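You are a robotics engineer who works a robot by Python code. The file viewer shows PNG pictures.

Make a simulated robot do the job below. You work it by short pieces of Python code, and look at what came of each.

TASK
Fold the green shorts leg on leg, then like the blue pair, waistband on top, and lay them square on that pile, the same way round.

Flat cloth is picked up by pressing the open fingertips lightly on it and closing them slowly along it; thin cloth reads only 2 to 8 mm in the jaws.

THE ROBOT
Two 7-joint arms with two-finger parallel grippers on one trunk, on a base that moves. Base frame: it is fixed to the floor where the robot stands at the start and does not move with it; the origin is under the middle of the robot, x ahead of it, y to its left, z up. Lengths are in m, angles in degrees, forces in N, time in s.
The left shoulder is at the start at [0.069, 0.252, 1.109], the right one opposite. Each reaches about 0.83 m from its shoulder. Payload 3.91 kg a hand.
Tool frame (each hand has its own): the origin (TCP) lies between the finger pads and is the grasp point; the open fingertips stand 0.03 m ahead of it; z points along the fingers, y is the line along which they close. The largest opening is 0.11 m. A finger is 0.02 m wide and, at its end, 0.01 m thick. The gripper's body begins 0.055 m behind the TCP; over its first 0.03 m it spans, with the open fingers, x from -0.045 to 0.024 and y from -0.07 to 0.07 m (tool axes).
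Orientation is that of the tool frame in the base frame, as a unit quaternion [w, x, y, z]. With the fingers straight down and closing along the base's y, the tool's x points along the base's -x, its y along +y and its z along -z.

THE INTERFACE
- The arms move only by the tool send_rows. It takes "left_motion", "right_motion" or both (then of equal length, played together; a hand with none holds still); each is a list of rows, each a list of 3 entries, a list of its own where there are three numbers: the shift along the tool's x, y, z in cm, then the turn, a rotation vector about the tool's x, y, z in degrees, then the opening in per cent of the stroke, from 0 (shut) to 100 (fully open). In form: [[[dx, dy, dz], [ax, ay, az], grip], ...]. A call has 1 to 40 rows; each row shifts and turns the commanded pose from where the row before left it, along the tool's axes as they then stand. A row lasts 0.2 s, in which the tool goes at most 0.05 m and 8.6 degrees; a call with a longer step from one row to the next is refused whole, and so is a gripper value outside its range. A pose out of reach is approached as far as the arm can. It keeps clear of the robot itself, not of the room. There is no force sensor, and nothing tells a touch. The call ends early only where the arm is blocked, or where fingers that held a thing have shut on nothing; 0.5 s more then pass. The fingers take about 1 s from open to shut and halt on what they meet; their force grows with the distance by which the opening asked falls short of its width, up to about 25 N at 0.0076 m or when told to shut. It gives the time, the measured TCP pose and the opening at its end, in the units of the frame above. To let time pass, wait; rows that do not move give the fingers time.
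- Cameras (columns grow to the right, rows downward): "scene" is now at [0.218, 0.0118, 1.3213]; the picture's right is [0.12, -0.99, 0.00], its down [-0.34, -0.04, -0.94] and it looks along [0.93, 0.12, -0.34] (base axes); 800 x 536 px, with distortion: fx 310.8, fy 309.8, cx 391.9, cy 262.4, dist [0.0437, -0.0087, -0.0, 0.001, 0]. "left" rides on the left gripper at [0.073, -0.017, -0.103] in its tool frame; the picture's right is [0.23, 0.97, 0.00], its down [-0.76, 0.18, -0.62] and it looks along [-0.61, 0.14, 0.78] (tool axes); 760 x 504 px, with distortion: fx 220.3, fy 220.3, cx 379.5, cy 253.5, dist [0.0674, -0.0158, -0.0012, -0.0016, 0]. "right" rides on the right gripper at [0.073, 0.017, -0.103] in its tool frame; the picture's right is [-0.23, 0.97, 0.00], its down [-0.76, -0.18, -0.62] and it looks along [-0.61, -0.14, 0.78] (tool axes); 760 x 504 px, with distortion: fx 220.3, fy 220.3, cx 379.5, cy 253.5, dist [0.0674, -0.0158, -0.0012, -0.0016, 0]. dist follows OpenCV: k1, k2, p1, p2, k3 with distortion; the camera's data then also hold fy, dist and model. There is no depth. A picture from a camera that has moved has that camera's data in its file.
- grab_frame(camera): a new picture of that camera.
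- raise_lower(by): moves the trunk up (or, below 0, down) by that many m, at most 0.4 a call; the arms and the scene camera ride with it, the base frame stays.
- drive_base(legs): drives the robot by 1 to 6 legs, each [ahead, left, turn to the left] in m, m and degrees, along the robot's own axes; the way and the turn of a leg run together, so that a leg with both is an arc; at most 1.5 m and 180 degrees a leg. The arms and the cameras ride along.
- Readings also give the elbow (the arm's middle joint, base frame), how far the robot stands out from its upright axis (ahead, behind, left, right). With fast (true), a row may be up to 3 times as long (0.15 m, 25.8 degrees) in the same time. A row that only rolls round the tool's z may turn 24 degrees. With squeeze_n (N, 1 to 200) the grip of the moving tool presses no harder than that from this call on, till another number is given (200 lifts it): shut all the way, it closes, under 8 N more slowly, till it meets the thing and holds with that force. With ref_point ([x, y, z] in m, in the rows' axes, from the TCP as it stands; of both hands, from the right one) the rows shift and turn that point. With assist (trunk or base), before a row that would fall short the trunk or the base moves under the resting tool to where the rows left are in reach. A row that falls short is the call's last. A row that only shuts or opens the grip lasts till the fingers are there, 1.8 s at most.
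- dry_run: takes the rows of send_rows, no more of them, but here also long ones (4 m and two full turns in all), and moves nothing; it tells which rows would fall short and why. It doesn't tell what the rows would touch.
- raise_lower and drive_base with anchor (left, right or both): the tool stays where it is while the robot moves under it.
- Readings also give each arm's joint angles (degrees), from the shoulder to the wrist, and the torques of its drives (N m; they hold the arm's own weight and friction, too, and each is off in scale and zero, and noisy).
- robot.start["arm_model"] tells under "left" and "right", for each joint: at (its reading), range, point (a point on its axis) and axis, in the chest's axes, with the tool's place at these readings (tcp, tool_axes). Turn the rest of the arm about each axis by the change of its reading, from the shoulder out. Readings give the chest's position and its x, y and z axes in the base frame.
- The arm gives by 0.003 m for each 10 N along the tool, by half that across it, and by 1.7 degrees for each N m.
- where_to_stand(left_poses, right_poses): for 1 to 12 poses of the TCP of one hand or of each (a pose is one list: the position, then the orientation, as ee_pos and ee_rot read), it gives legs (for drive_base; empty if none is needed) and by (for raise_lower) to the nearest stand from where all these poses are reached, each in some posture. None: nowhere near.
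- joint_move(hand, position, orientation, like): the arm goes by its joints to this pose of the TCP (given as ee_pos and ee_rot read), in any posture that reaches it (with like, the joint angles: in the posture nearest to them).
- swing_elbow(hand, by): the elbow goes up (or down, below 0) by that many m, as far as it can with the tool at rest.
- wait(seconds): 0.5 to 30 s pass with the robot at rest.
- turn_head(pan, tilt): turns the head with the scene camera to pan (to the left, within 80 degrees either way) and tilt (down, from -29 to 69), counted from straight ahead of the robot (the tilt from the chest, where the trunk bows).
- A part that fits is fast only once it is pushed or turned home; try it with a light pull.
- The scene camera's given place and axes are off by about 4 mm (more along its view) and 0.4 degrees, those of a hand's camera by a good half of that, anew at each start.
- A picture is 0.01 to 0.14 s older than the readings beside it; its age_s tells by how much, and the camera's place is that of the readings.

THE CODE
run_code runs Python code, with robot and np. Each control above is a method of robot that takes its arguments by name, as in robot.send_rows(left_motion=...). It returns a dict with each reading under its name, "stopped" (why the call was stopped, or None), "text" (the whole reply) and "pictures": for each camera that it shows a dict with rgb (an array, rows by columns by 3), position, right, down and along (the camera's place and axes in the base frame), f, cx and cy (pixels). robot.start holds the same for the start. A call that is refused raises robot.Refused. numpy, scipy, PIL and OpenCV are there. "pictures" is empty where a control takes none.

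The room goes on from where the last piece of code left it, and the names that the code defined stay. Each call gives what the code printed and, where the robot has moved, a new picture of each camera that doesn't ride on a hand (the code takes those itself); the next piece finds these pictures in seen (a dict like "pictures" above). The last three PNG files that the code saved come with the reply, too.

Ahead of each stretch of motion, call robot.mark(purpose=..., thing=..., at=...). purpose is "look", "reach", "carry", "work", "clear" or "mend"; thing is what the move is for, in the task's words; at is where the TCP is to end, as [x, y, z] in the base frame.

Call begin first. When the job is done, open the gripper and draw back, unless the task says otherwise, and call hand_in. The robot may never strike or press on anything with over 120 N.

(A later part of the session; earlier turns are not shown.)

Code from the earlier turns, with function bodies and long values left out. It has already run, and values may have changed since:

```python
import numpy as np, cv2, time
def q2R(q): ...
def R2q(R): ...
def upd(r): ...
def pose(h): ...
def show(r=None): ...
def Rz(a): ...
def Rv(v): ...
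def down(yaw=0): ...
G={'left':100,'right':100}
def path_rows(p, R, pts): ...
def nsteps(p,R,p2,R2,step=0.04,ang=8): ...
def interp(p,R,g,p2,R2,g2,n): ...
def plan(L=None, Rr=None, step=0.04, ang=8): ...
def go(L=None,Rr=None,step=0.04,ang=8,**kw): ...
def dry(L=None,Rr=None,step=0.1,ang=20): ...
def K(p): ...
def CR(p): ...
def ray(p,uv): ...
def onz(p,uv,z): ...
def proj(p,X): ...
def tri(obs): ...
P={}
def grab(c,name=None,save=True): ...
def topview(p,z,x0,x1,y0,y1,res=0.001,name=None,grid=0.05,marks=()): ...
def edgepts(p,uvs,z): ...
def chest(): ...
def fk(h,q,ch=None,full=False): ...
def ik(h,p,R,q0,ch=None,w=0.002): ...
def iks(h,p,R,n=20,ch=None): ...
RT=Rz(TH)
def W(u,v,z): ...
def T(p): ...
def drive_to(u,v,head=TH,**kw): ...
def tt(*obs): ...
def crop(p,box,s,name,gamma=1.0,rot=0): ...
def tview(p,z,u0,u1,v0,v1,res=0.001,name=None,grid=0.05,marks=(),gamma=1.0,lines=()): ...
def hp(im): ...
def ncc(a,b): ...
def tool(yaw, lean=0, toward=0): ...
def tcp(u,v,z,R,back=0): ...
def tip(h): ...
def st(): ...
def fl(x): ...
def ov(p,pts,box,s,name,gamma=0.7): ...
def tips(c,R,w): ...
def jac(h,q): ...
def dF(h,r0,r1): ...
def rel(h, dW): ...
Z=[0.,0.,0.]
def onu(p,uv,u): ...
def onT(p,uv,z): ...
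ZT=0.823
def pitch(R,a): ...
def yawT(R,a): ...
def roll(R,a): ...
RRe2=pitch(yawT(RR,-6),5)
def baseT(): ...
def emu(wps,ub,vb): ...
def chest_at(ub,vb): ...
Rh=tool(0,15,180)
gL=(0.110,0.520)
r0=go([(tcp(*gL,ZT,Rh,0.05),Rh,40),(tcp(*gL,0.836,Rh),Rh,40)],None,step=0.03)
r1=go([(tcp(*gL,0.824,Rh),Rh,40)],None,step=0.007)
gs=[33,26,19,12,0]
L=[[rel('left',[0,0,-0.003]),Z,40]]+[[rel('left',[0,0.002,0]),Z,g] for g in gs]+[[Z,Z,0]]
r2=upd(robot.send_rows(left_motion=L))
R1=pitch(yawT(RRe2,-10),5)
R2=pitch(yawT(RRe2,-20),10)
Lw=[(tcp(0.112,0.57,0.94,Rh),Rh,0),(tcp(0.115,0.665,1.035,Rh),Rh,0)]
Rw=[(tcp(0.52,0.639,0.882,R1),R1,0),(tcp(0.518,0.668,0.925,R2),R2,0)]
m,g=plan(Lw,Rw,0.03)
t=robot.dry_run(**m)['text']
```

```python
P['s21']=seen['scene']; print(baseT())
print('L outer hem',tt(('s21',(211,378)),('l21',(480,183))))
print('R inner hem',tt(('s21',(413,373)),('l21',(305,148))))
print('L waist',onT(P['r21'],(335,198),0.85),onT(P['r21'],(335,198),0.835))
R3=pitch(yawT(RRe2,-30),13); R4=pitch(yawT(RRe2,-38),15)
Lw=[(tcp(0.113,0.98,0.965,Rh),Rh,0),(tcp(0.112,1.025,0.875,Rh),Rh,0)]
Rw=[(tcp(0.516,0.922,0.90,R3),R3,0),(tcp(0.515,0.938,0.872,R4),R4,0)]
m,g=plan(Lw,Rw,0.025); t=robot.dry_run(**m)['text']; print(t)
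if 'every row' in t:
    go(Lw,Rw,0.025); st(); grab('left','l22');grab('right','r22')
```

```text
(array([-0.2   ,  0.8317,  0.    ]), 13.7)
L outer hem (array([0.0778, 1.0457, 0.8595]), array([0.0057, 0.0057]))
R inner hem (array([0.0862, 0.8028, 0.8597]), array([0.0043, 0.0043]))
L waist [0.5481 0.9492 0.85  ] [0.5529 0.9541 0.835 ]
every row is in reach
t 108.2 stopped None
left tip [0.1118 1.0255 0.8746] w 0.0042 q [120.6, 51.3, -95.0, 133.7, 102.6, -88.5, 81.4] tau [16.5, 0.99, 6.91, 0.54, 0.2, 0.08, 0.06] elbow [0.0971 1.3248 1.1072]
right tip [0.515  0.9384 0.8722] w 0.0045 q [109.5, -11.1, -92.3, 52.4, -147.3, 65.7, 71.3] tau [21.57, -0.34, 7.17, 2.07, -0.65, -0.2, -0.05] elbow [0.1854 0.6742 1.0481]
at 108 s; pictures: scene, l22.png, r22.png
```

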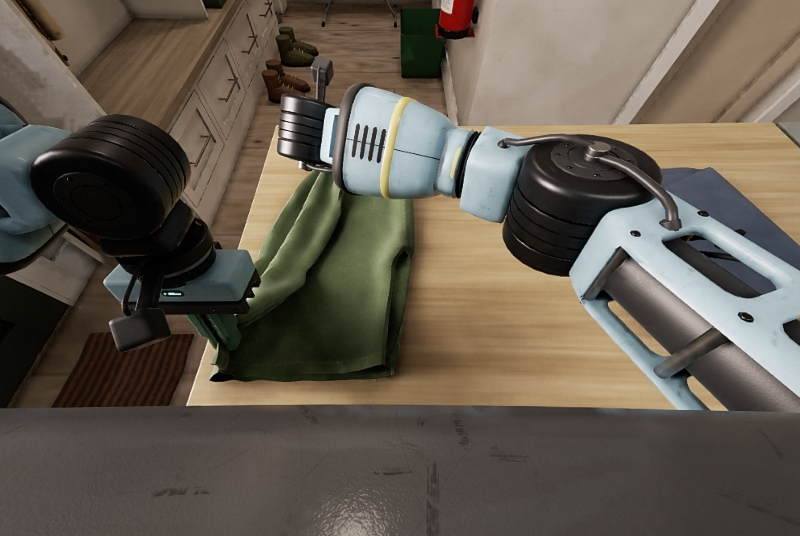

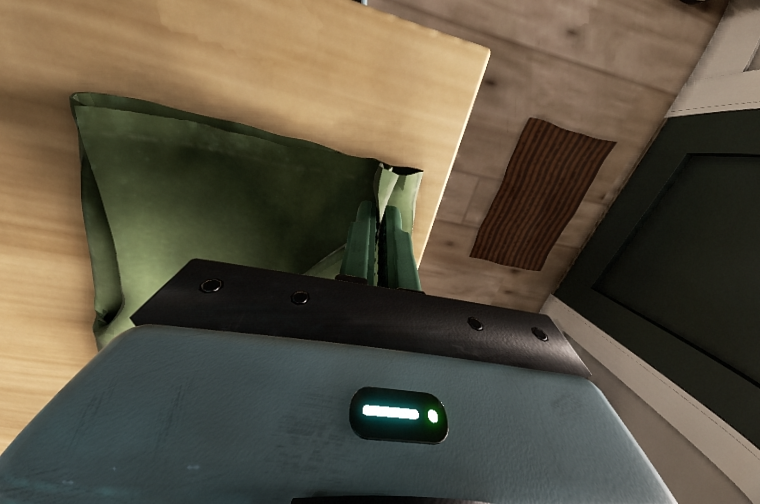

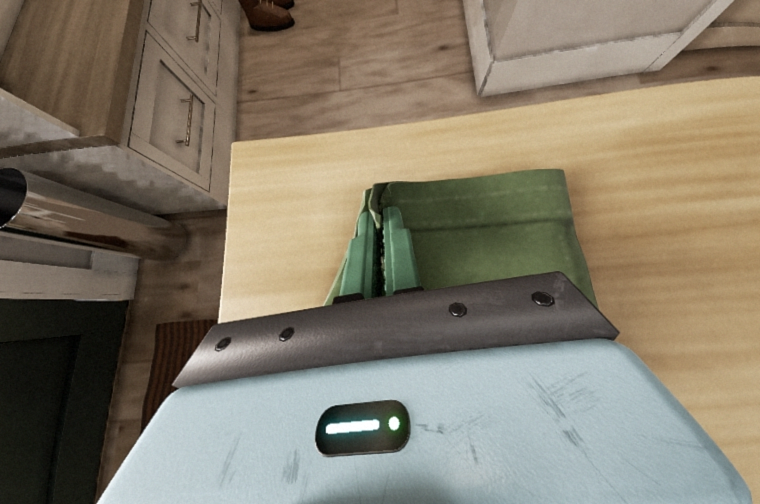

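```python
P['s22']=seen['scene']
crop(P['s22'],(190,150,440,400),4,'a.png',0.6)
crop(P['l22'],(50,70,450,360),2.6,'b.png',0.6)
crop(P['r22'],(300,150,620,320),3.4,'c.png',0.7)
```

```text
at 108 s; pictures: a.png, b.png, c.png
```

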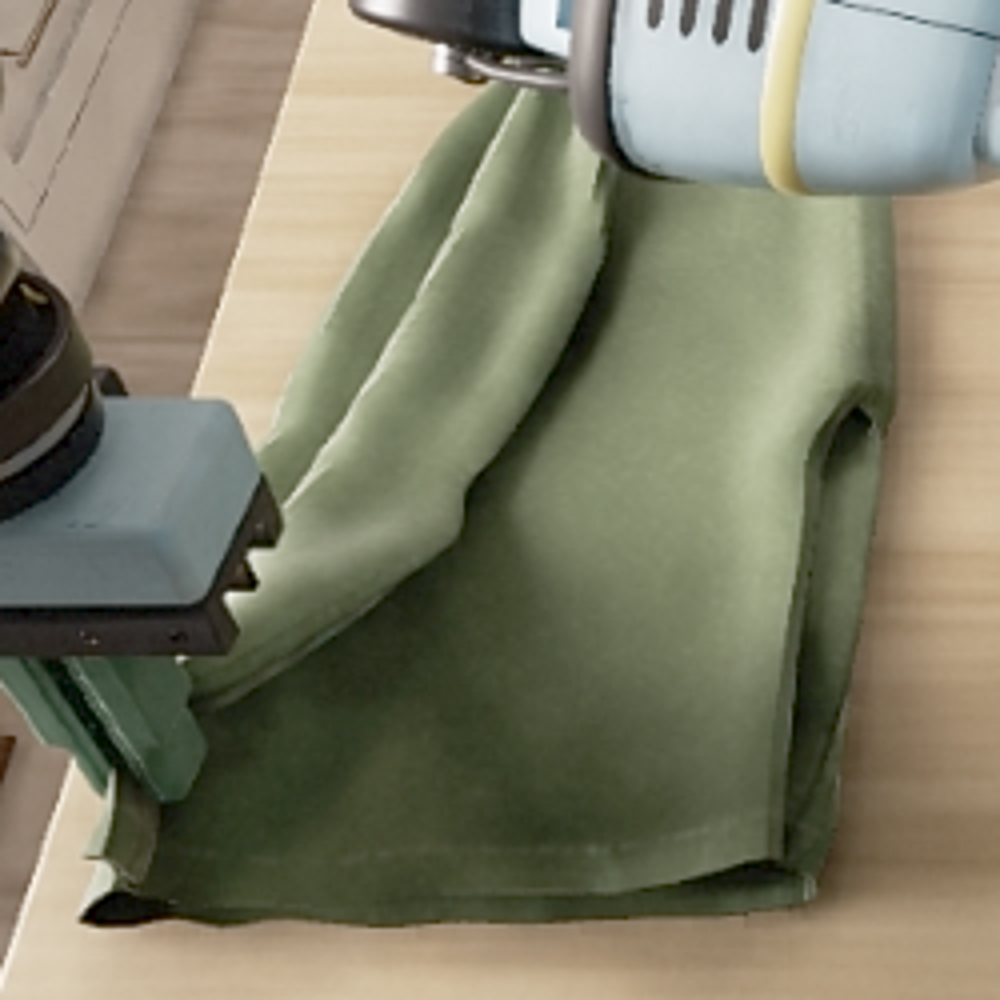

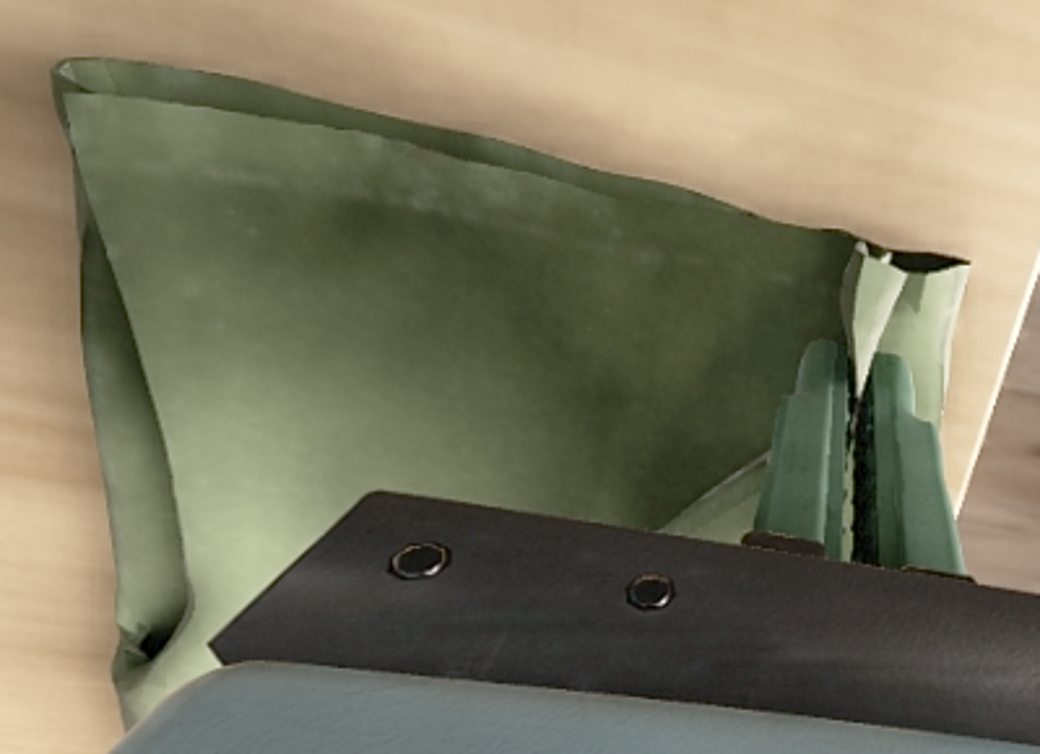

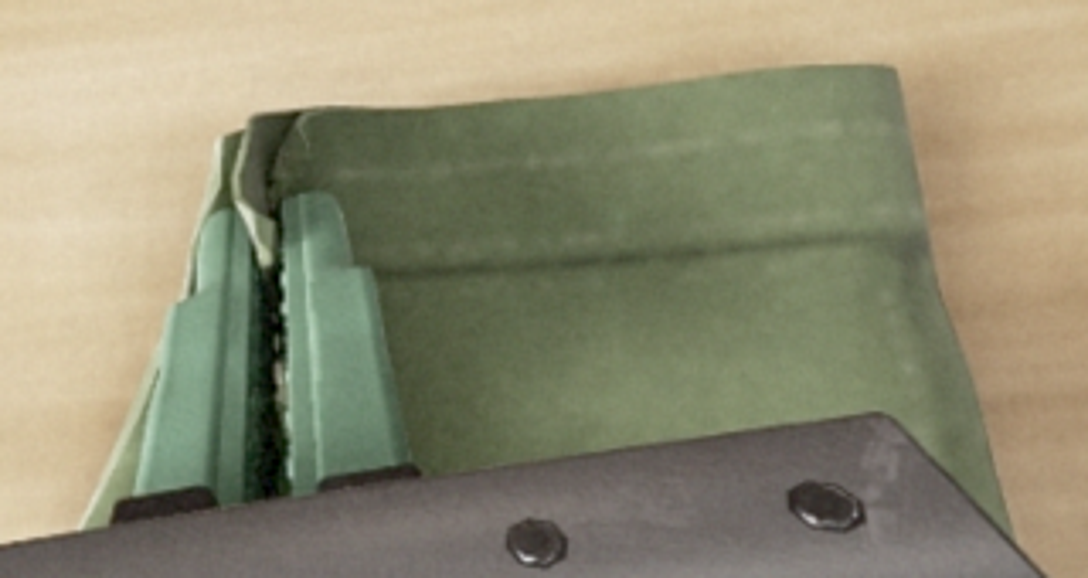

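```python
Rh2=roll(tool(0,8,180),-55); R5=roll(R4,-22)
print(RT.T@Rh2[:,2],RT.T@R5[:,2])
Lw=[(tcp(0.114,1.04,0.86,Rh2),Rh2,0)]
Rw=[(tcp(0.513,0.943,0.862,R5),R5,0)]
m,g=plan(Lw,Rw,0.025); t=robot.dry_run(**m)['text']; print(t)
if 'every row' in t:
    go(Lw,Rw,0.025); st(); grab('left','l23');grab('right','r23')
```

```text
[-0.1392 -0.8112 -0.568 ] [ 0.7743 -0.227  -0.5907]
right hand would fall short: row 4, 5, 6, 7 (row 4: the arm would meet the robot's body; short by 0.002 m and 3.0 degrees; no clear posture reaches the last pose from here; it does with the base 0.1 m ahead and 0.0 to the left; it does with the tool turned by [17.0, -7.0, 24.0] degrees about the base axes; with assist the robot looks for a place from which the rows are in reach)
at 108 s; pictures: scene
```

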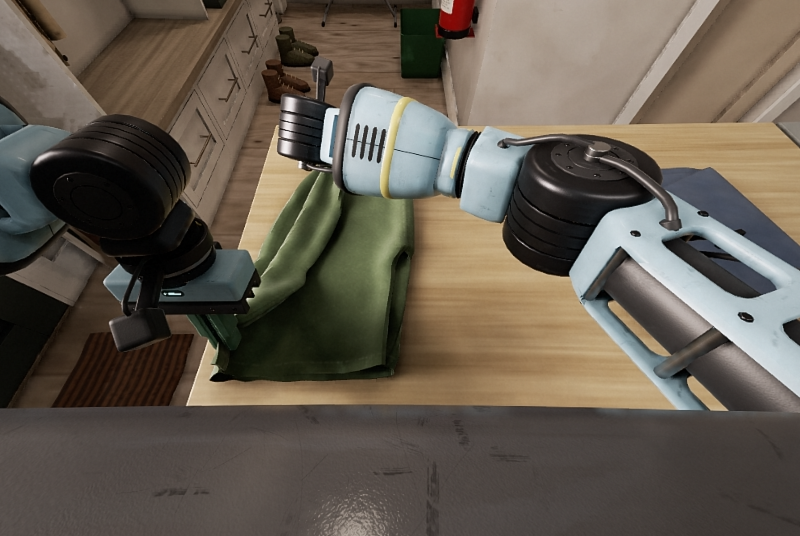

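```python
for yw in (10,14,18,22):
    R5=yawT(roll(R4,-22),yw)
    Rw=[(tcp(0.513,0.943,0.862,R5),R5,0)]
    m,g=plan(Lw,Rw,0.025); t=robot.dry_run(**m)['text']; print(yw,t[:100])
    if 'every row' in t:
        go(Lw,Rw,0.025); st(); grab('left','l23');grab('right','r23'); break
```

```text
10 every row is in reach
t 110.6 stopped None
left tip [0.1142 1.0401 0.8607] w 0.0042 q [96.8, 84.5, -90.5, 129.1, 131.4, -50.4, 13.3] tau [9.65, 5.37, 6.64, 2.94, 0.47, 0.18, 0.18] elbow [-0.0778  1.4111  1.08  ]
right tip [0.5133 0.943  0.8622] w 0.0045 q [109.9, -17.0, -98.4, 45.1, -147.7, 67.3, 52.6] tau [20.81, -0.54, 6.76, 1.38, -0.67, -0.19, -0.08] elbow [0.1746 0.7058 1.0491]
at 111 s; pictures: scene, l23.png, r23.png
```

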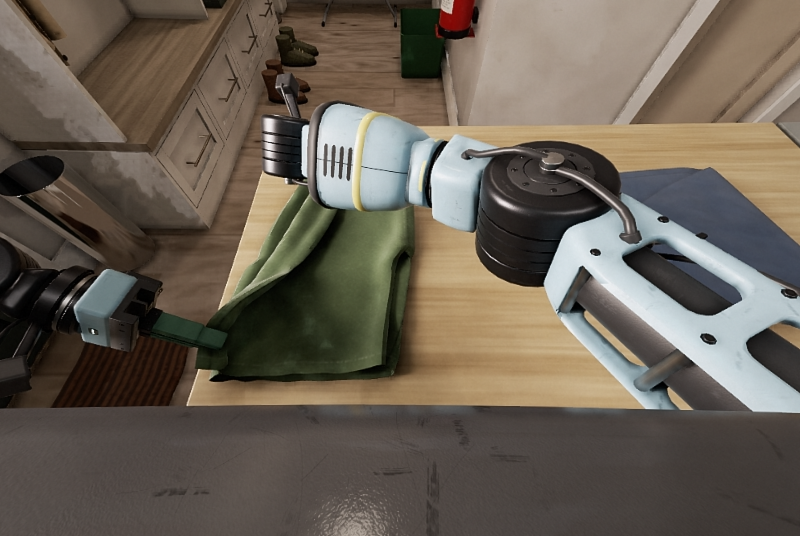

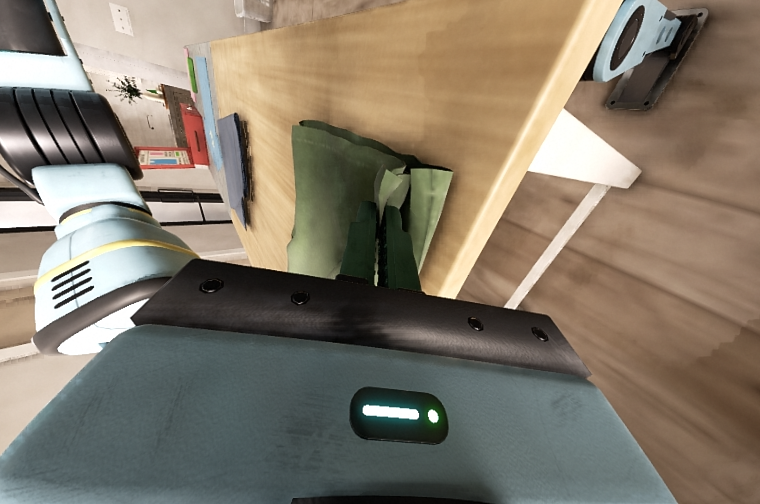

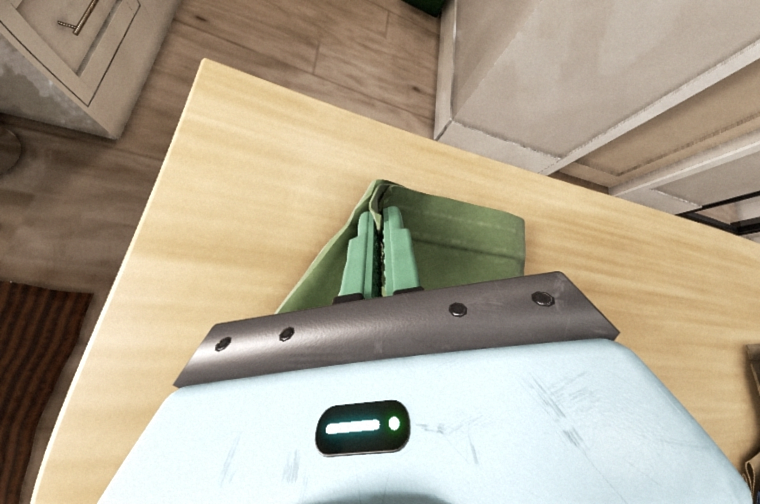

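```python
robot.mark(purpose='clear',thing='green shorts',at=fl(W(0.38,0.58,1.05)))
go(None,[(tcp(0.513,0.943,0.862,R5),R5,28)])
Rp=tool(-140,35,35)
Rw=[(tcp(0.495,0.94,0.94,R5),R5,35),(tcp(0.38,0.58,1.03,Rp),Rp,50)]
m,g=plan(None,Rw,0.04); t=robot.dry_run(**m)['text']; print(t)
if 'every row' in t:
    go(None,Rw,0.04); st(); grab('left','l24')
```

```text
every row is in reach
t 114.2 stopped None
left tip [0.1139 1.0397 0.8607] w 0.0042 q [96.7, 84.3, -90.6, 129.0, 131.2, -50.4, 13.3] tau [10.65, 5.12, 6.71, 2.55, 0.47, 0.12, 0.17] elbow [-0.0767  1.411   1.0809]
right tip [0.3793 0.5796 1.0298] w 0.0552 q [117.7, 59.7, -69.5, 107.8, -93.0, 74.6, 9.0] tau [16.66, 0.96, 9.19, 0.57, -0.06, -0.58, -0.11] elbow [0.0643 0.3067 1.1111]
at 114 s; pictures: scene, l24.png
```

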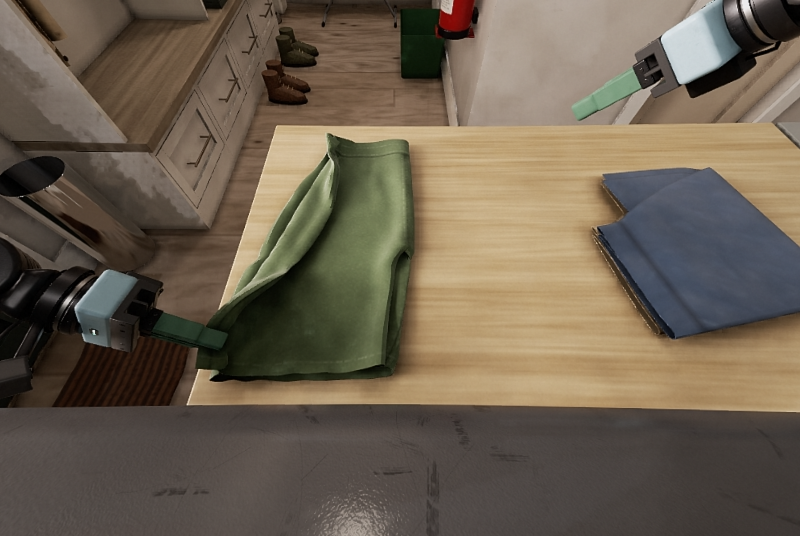

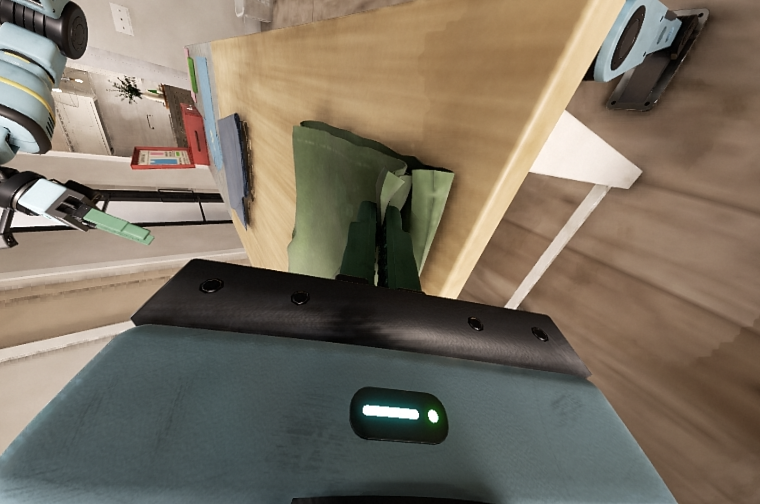

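```python
P['s24']=seen['scene']; grab('right','r24')
crop(P['s24'],(180,120,440,400),3.6,'a.png',0.6)
tview(P['s24'],0.84,0.03,0.63,0.7,1.15,0.0007,'top.png',gamma=0.7);
```

```text
at 114 s; pictures: r24.png, a.png, top.png
```

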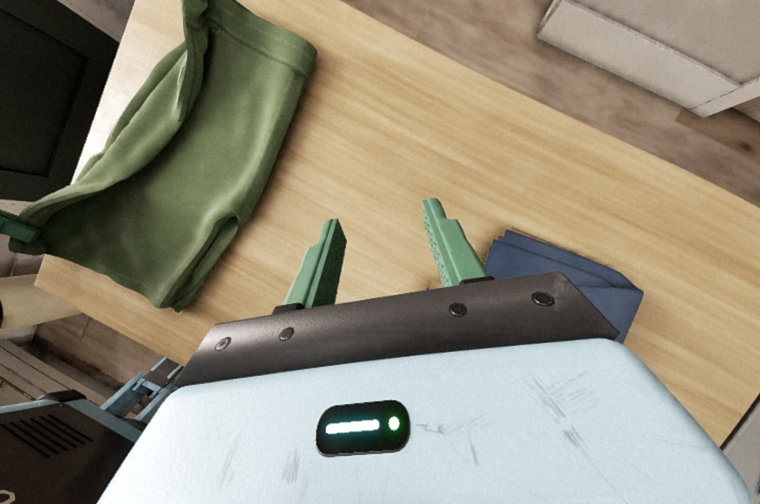

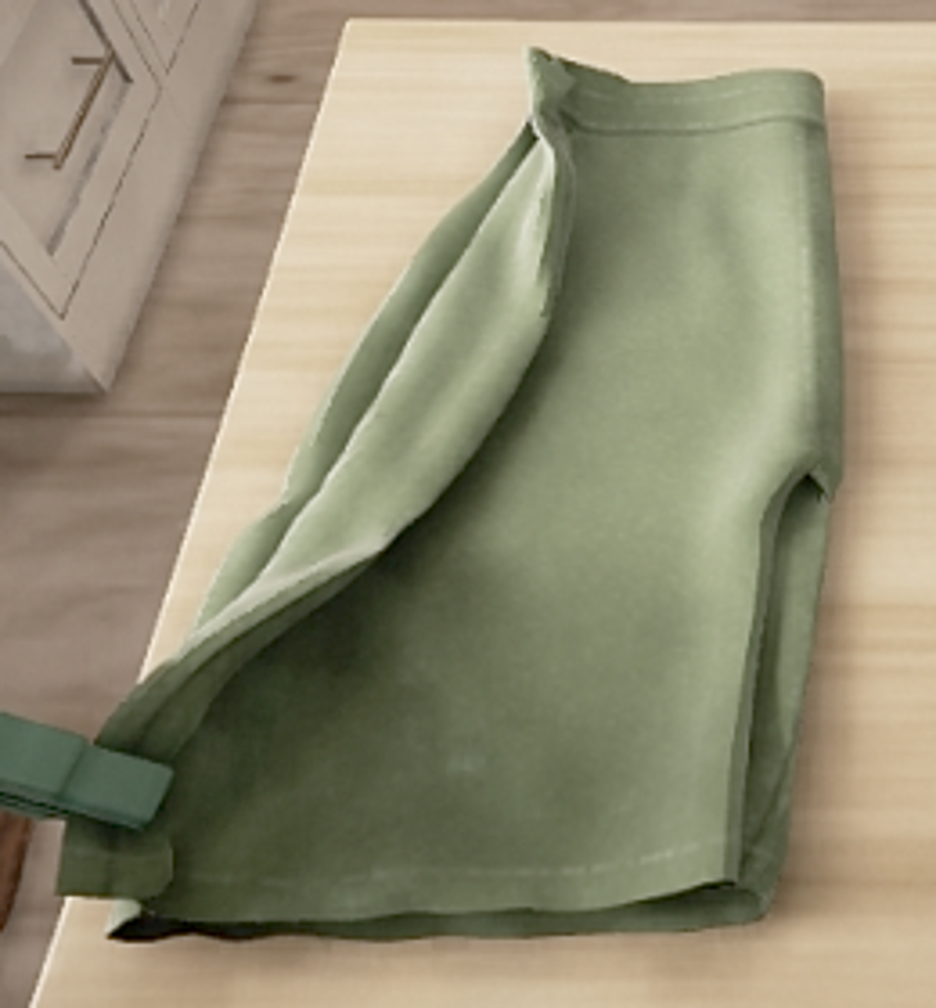

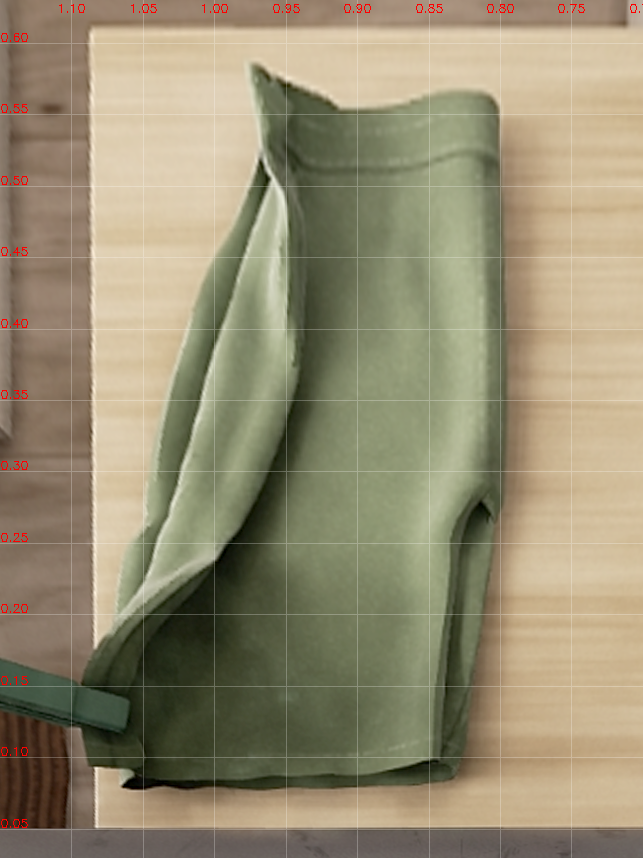

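```python
print(tt(('s24',(287,271)),('r24',(130,178))),tt(('s24',(333,207)),('r24',(181,120))),tt(('s24',(327,133)),('r24',(183,0))))
Rs=tool(-110,30,60)
Rw=[(tcp(0.35,0.84,0.90,Rs),Rs,55),(tcp(0.35,0.90,0.850,Rs),Rs,55,0.03),(tcp(0.355,0.955,0.853,Rs),Rs,55,0.02),(tcp(0.36,1.0,0.864,Rs),Rs,55,0.02),(tcp(0.37,1.075,0.86,Rs),Rs,55,0.02)]
m,g=plan(None,Rw,0.04); t=robot.dry_run(**m)['text']; print(t)
if 'every row' in t:
    robot.mark(purpose='mend',thing='green shorts, curled edge',at=fl(Rw[-1][0]))
    go(None,Rw,0.04); st(); grab('right','r25')
```

```text
(array([0.2503, 1.003 , 0.8196]), array([0.0029, 0.0029])) (array([0.3747, 0.9391, 0.8384]), array([0.0013, 0.0013])) (array([0.5139, 0.9542, 0.8815]), array([0.0081, 0.0081]))
every row is in reach
t 118.9 stopped None
left tip [0.114  1.0396 0.8604] w 0.0042 q [96.7, 84.3, -90.6, 129.0, 131.1, -50.4, 13.4] tau [9.81, 5.38, 6.65, 2.26, 0.61, 0.15, 0.07] elbow [-0.0767  1.411   1.0809]
right tip [0.3719 1.074  0.8592] w 0.0612 q [109.0, -16.9, -83.9, 51.4, -108.0, 61.4, -0.4] tau [19.63, -0.69, 7.38, 2.97, -0.09, -0.65, -0.05] elbow [0.1746 0.7057 1.0531]
at 119 s; pictures: scene, r25.png
```

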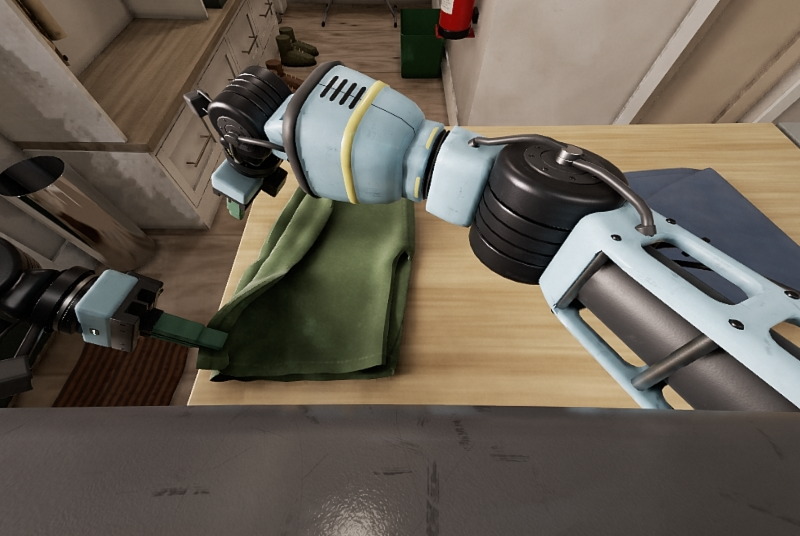

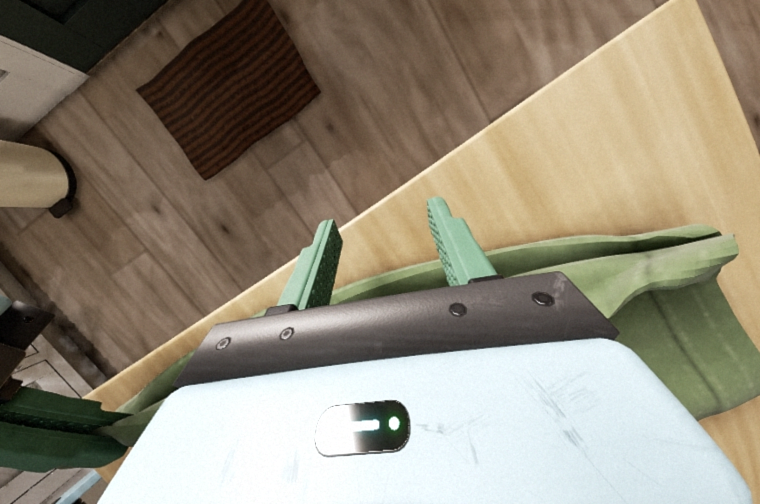

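```python
Rs2=tool(-135,33,45)
Rw=[(tcp(0.33,1.05,0.93,Rs),Rs,40),(tcp(0.16,0.965,0.885,Rs2),Rs2,0)]
m,g=plan(None,Rw,0.04); t=robot.dry_run(**m)['text']; print(t)
if 'every row' in t:
    robot.mark(purpose='mend',thing='green shorts, curled edge',at=fl(Rw[-1][0]))
    go(None,Rw,0.04); st(); grab('right','r26');grab('left','l26')
```

```text
every row is in reach
t 121.2 stopped None
left tip [0.1142 1.0398 0.8604] w 0.0042 q [96.9, 84.4, -90.5, 129.2, 131.2, -50.5, 13.5] tau [9.84, 4.63, 6.95, 2.75, 0.57, 0.14, 0.15] elbow [-0.0777  1.4112  1.0799]
right tip [0.1604 0.9648 0.8846] w 0.0 q [108.6, 2.4, -89.2, 121.5, -130.7, 86.2, 73.1] tau [14.74, -0.22, 9.35, 2.28, -0.34, -0.35, -0.13] elbow [0.1979 0.5973 1.0419]
at 121 s; pictures: scene, r26.png, l26.png
```

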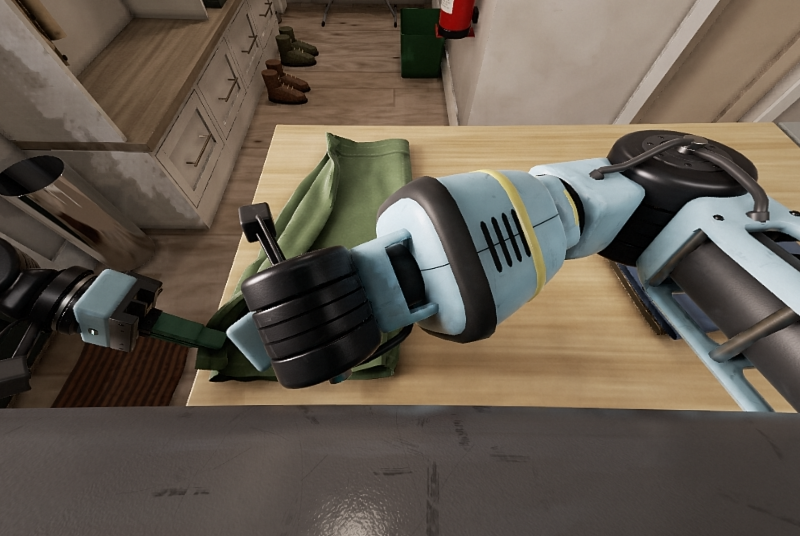

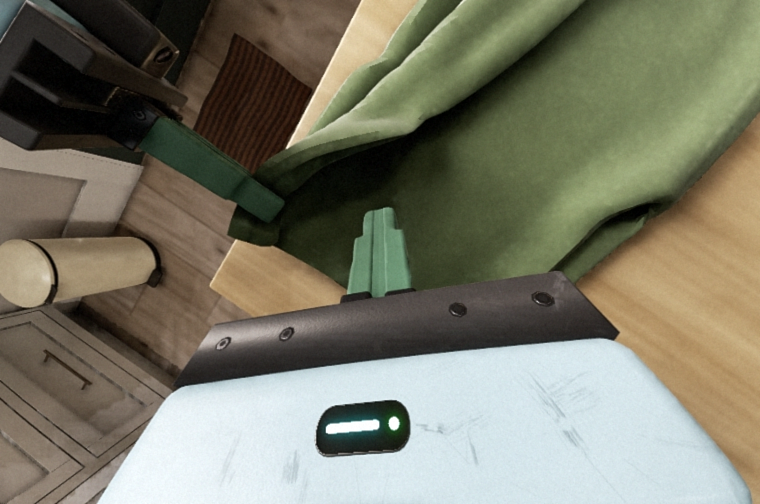

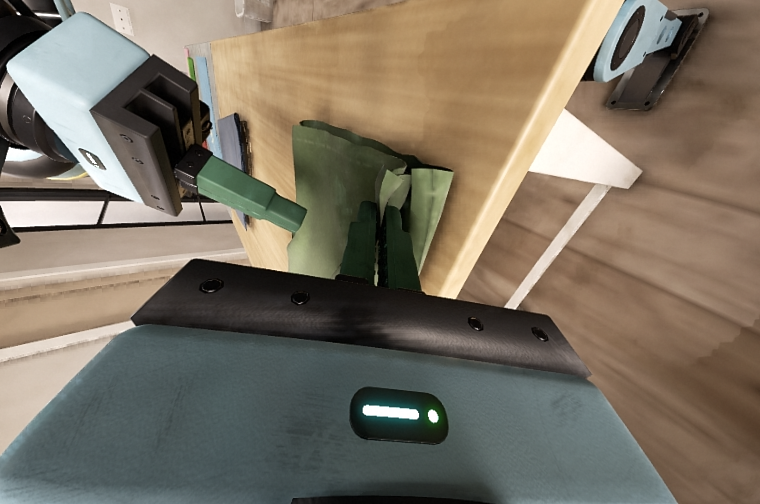

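```python
print('kink',tt(('s24',(287,272)),('r26',(415,131))),tt(('r24',(130,178)),('r26',(415,131))))
def curve_match(pa,uvs,pb,poly):
    poly=np.array(poly,float); d=np.concatenate([np.linspace(poly[i],poly[i+1],20) for i in range(len(poly)-1)])
    for uv in uvs:
        res=[tri([(P[pa],uv),(P[pb],tuple(x))]) for x in d]; i=int(np.argmin([r[1][0] for r in res])); print(uv,d[i].round(0),T(res[i][0]),round(res[i][1][0],4))
curve_match('s24',[(235.6,297.8),(263.3,283.9),(287,272),(302.2,258.9),(318.9,233.9)],'r26',[(255,170),(300,148),(350,135),(385,131),(415,130),(425,117),(470,97),(520,58),(586,0)])
crop(P['r26'],(220,0,600,260),3,'a.png',0.55)
```

```text
kink (array([0.2178, 0.9787, 0.8803]), array([0.0034, 0.0034])) (array([0.2461, 0.9919, 0.8209]), array([0.0058, 0.0058]))
(235.6, 297.8) [281. 157.] [0.1587 1.0228 0.9152] 0.0001
(263.3, 283.9) [354. 135.] [0.1974 1.0107 0.8784] 0.0002
(287, 272) [404. 130.] [0.2185 0.9835 0.8751] 0.0002
(302.2, 258.9) [446. 108.] [0.2505 0.9702 0.8606] 0.0001
(318.9, 233.9) [523.  55.] [0.2857 0.9459 0.878 ] 0.0004
at 121 s; pictures: a.png
```

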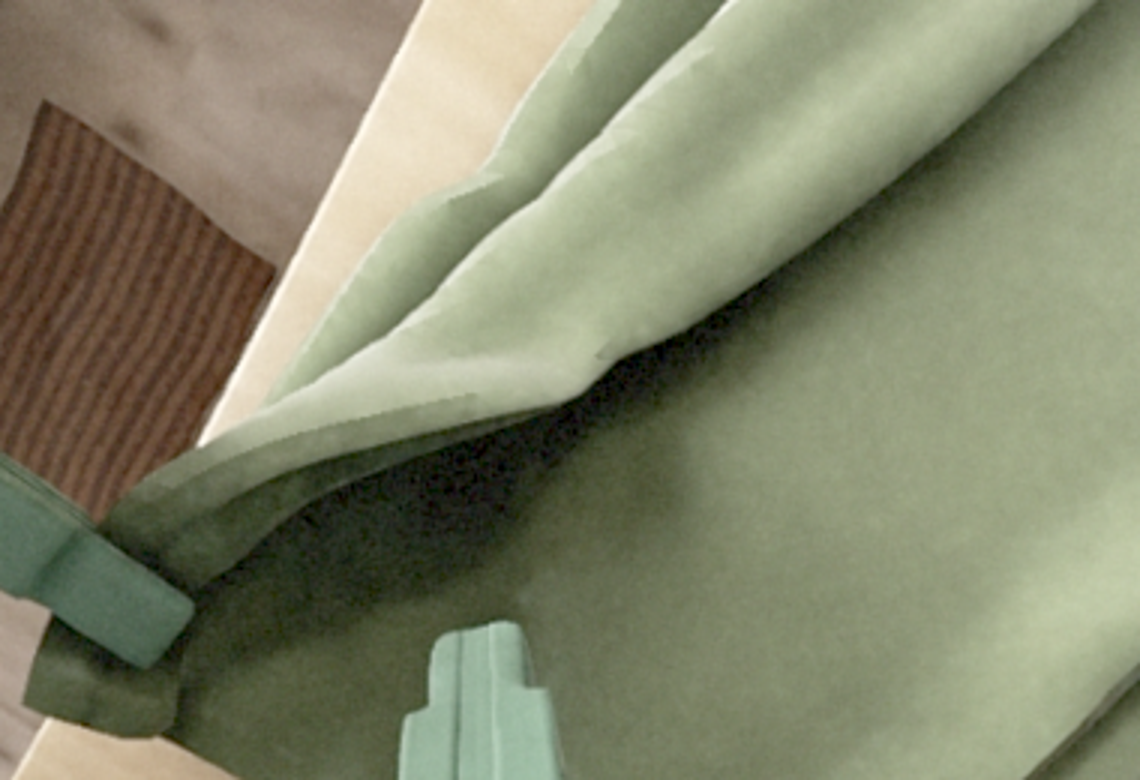

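```python
Rw=[(tcp(0.185,0.985,0.840,Rs2),Rs2,0),(tcp(0.235,1.02,0.840,Rs2),Rs2,0),(tcp(0.30,1.025,0.843,Rs2),Rs2,0)]
m,g=plan(None,Rw,0.02); t=robot.dry_run(**m)['text']; print(t)
if 'every row' in t:
    robot.mark(purpose='mend',thing='green shorts, curled edge',at=fl(tcp(0.47,0.99,0.85,Rs2)))
    go(None,Rw,0.02); st(); grab('right','r27')
```

```text
every row is in reach
t 123.9 stopped None
left tip [0.1142 1.0397 0.8604] w 0.0042 q [96.7, 84.3, -90.6, 129.1, 131.1, -50.4, 13.4] tau [9.94, 5.15, 6.59, 2.77, 0.6, 0.12, 0.08] elbow [-0.0766  1.4111  1.0809]
right tip [0.3003 1.024  0.8434] w 0.0 q [106.6, -3.7, -89.7, 87.1, -127.7, 68.3, 51.0] tau [17.79, -0.55, 9.26, 3.11, -0.33, -0.32, 0.0] elbow [0.1918 0.6317 1.0319]
at 124 s; pictures: scene, r27.png
```

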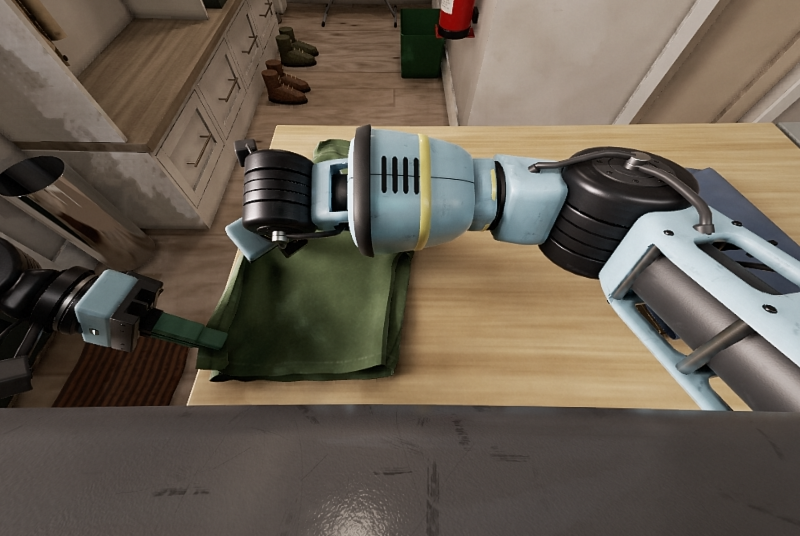

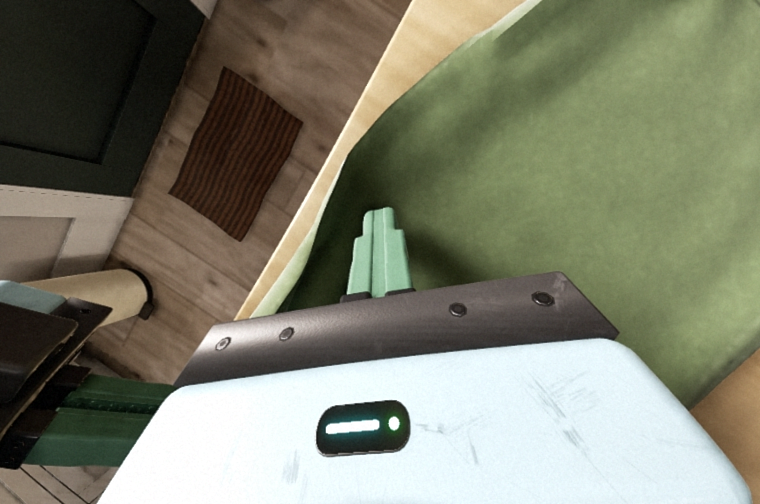

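```python
robot.mark(purpose='clear',thing='green shorts',at=fl(W(0.25,1.18,1.0)))
go([(tcp(0.112,1.034,0.855,Rh2),Rh2,0)],None)
go([(tcp(0.112,1.034,0.855,Rh2),Rh2,22)],None)
RLp=tool(0,30,-60)
Rp=tool(-140,35,35)
Lw=[(tcp(0.112,1.034,0.855,Rh2,0.06),Rh2,25),(tcp(0.26,1.17,1.0,RLp),RLp,50)]
Rw=[(tcp(0.29,1.01,0.91,Rs2),Rs2,0),(tcp(0.36,0.62,1.02,Rp),Rp,50)]
m,g=plan(Lw,Rw,0.04); t=robot.dry_run(**m)['text']; print(t)
if 'every row' in t:
    go(Lw,Rw,0.04); st(); grab('scene','s28',False);grab('left','l28');grab('right','r28')
    tview(P['s28'],0.84,0.03,0.63,0.7,1.15,0.0007,'top.png',gamma=0.7);
```

```text
every row is in reach
t 128.5 stopped None
left tip [0.2596 1.1697 1.0006] w 0.0552 q [121.6, 81.4, -75.9, 115.6, 109.6, -77.2, 35.3] tau [12.12, 0.68, 8.27, -0.9, 0.13, 0.49, 0.16] elbow [-0.0558  1.408   1.1119]
right tip [0.3597 0.6198 1.0205] w 0.0552 q [119.2, 57.7, -71.8, 114.1, -95.9, 73.5, 17.7] tau [16.1, 0.99, 9.36, 0.72, -0.23, -0.48, -0.02] elbow [0.0743 0.3133 1.1101]
at 128 s; pictures: scene, l28.png, r28.png, top.png
```

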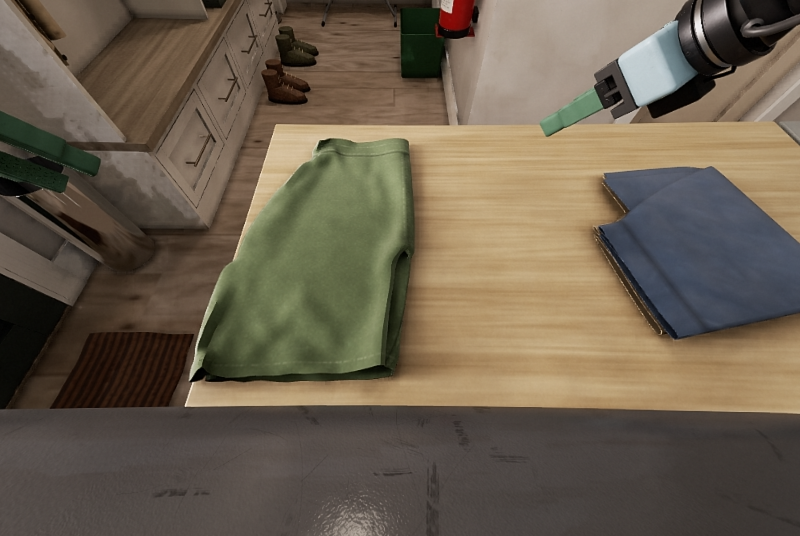

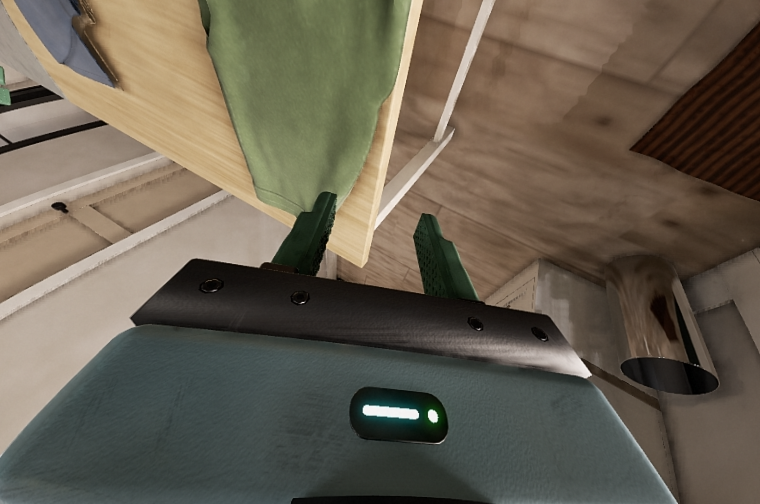

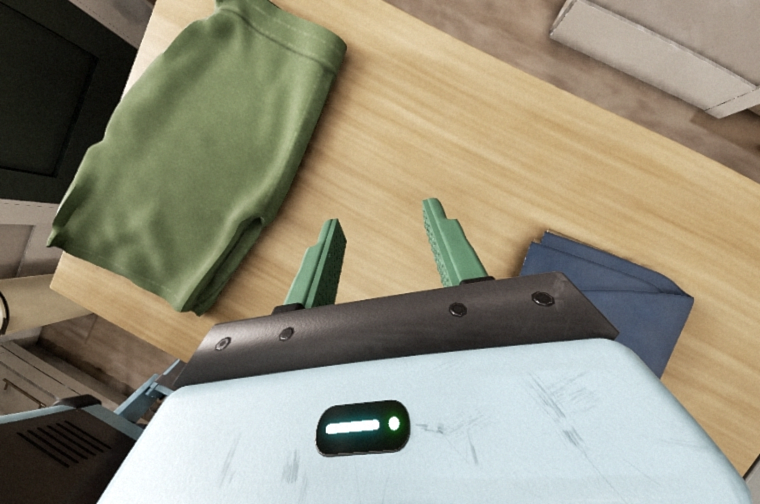

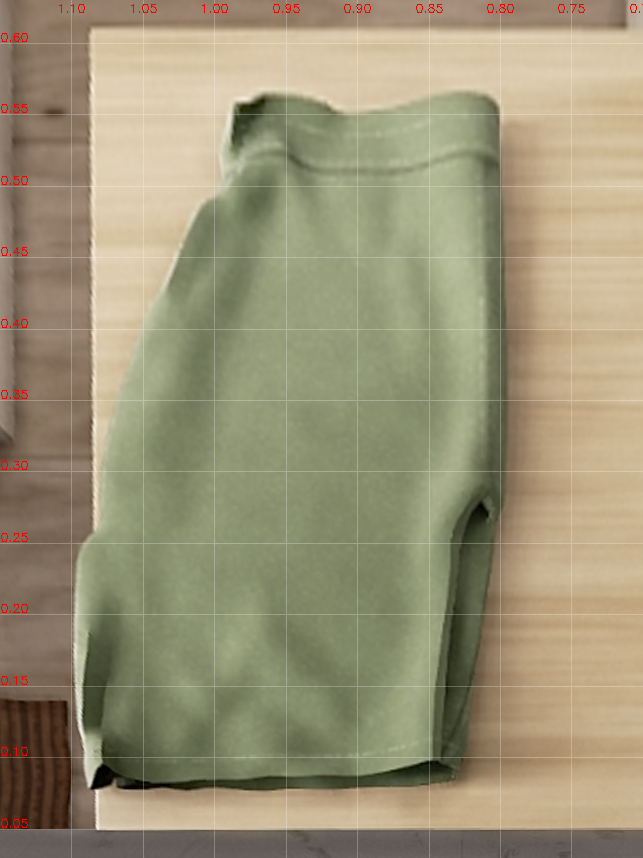

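```python
crop(P['s28'],(180,330,420,400),4.5,'a.png',0.55)
crop(P['r28'],(30,0,360,330),3,'b.png',0.6)
crop(P['l28'],(180,0,440,280),3.5,'c.png',0.7)
print('top outer hem',tt(('s28',(189,381)),('r28',(46,247))))
print('top kink',tt(('s28',(225,266)),('r28',(90,147))),tt(('s28',(225,266)),('l28',(392,94))))
print('top inner hem',tt(('s28',(383,364.5)),('r28',(178,311))))
print('low inner hem',tt(('s28',(393,375)),('r28',(197,314))))
print('fold waist',tt(('s28',(408,141)),('r28',(346,41))),tt(('s28',(408,141)),('l28',(257,197))))
```

```text
top outer hem (array([0.0767, 1.0837, 0.8437]), array([0.0015, 0.0015]))
top kink (array([0.2499, 1.0945, 0.8333]), array([0.0027, 0.0027])) (array([0.2478, 1.0942, 0.838 ]), array([0.0015, 0.0015]))
top inner hem (array([0.0954, 0.8437, 0.8517]), array([0.0003, 0.0003]))
low inner hem (array([0.0878, 0.8311, 0.8287]), array([0.0005, 0.0005]))
fold waist (array([0.5626, 0.8003, 0.8338]), array([0.0009, 0.0009])) (array([0.5516, 0.8012, 0.8404]), array([0.002, 0.002]))
at 128 s; pictures: a.png, b.png, c.png
```

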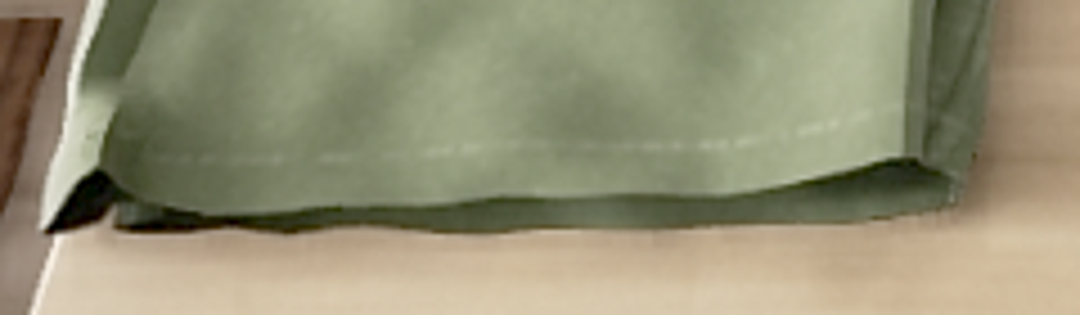

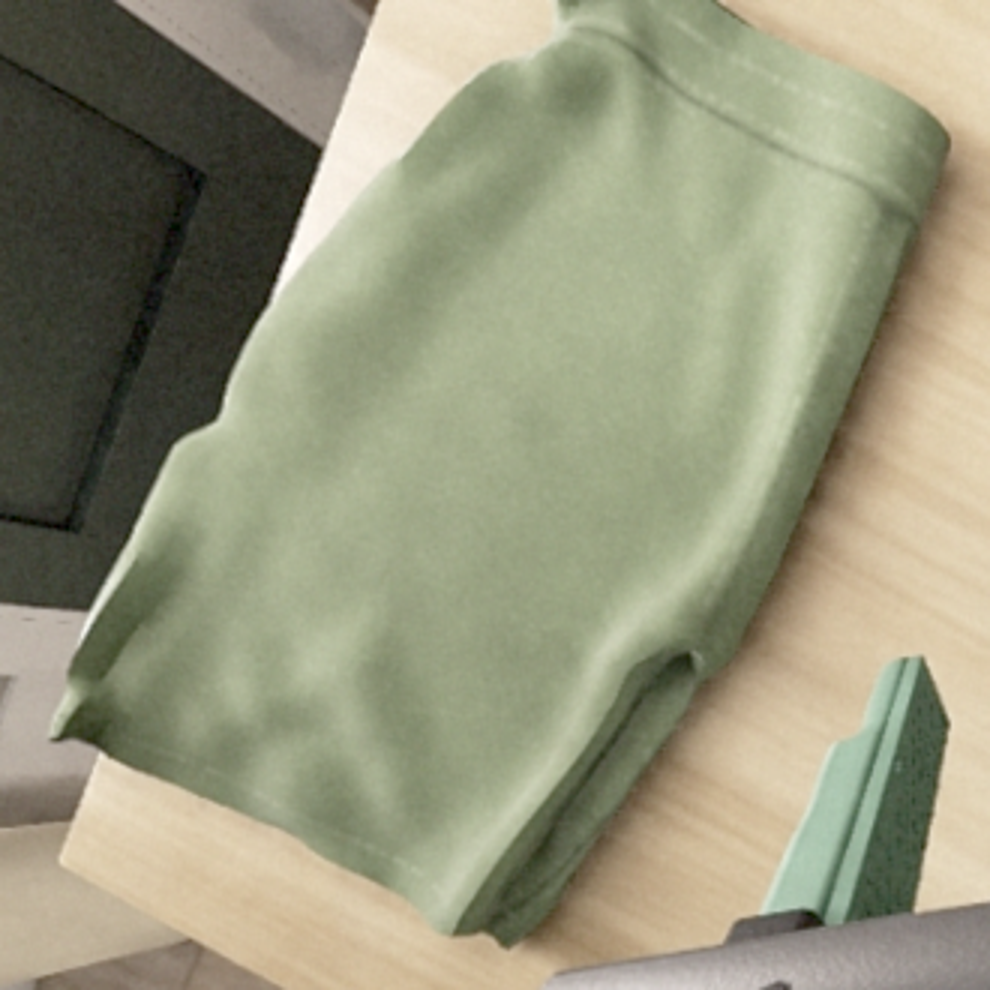

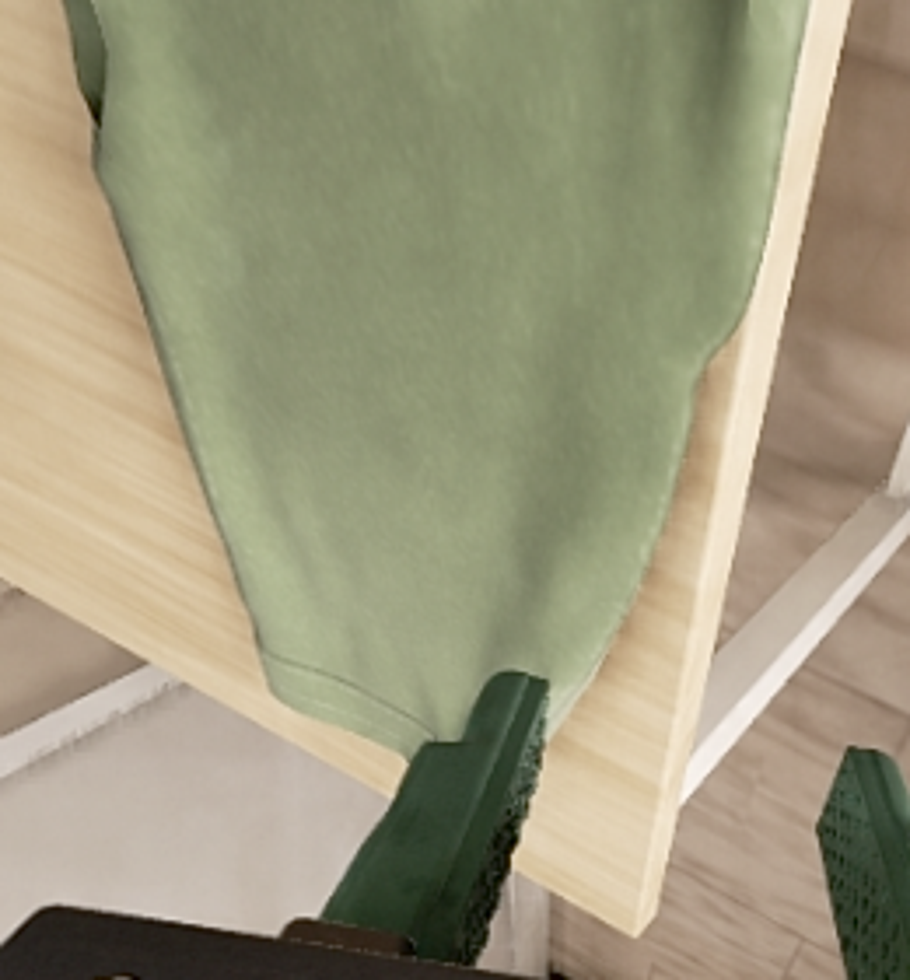

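```python
Rq=tool(-180,12,0)
Rw=[(tcp(0.305,0.79,0.93,Rq),Rq,42),(tcp(0.315,0.815,0.885,Rq),Rq,42)]
m,g=plan(None,Rw,0.04); t=robot.dry_run(**m)['text']; print(t)
if 'every row' in t:
    robot.mark(purpose='reach',thing='green shorts, centre fold',at=fl(tcp(0.315,0.815,0.836,Rq)))
    go(None,Rw,0.04); st(); grab('right','r29',False)
    ov(P['r29'],tips(W(0.315,0.815,0.835),Rq,0.046),(200,40,560,280),3,'a.png')
```

```text
every row is in reach
t 130.6 stopped None
left tip [0.2597 1.1699 1.0007] w 0.0552 q [123.8, 81.6, -80.1, 115.7, 109.4, -75.7, 34.8] tau [12.52, 0.23, 8.29, -1.07, 0.17, 0.41, 0.06] elbow [-0.0587  1.4087  1.1201]
right tip [0.3152 0.8148 0.8837] w 0.0474 q [114.1, 16.3, -85.8, 98.3, -106.5, 92.0, 81.5] tau [18.91, 1.12, 9.42, 1.85, -0.25, -0.17, 0.01] elbow [0.197  0.5165 1.0829]
at 131 s; pictures: scene, a.png
```

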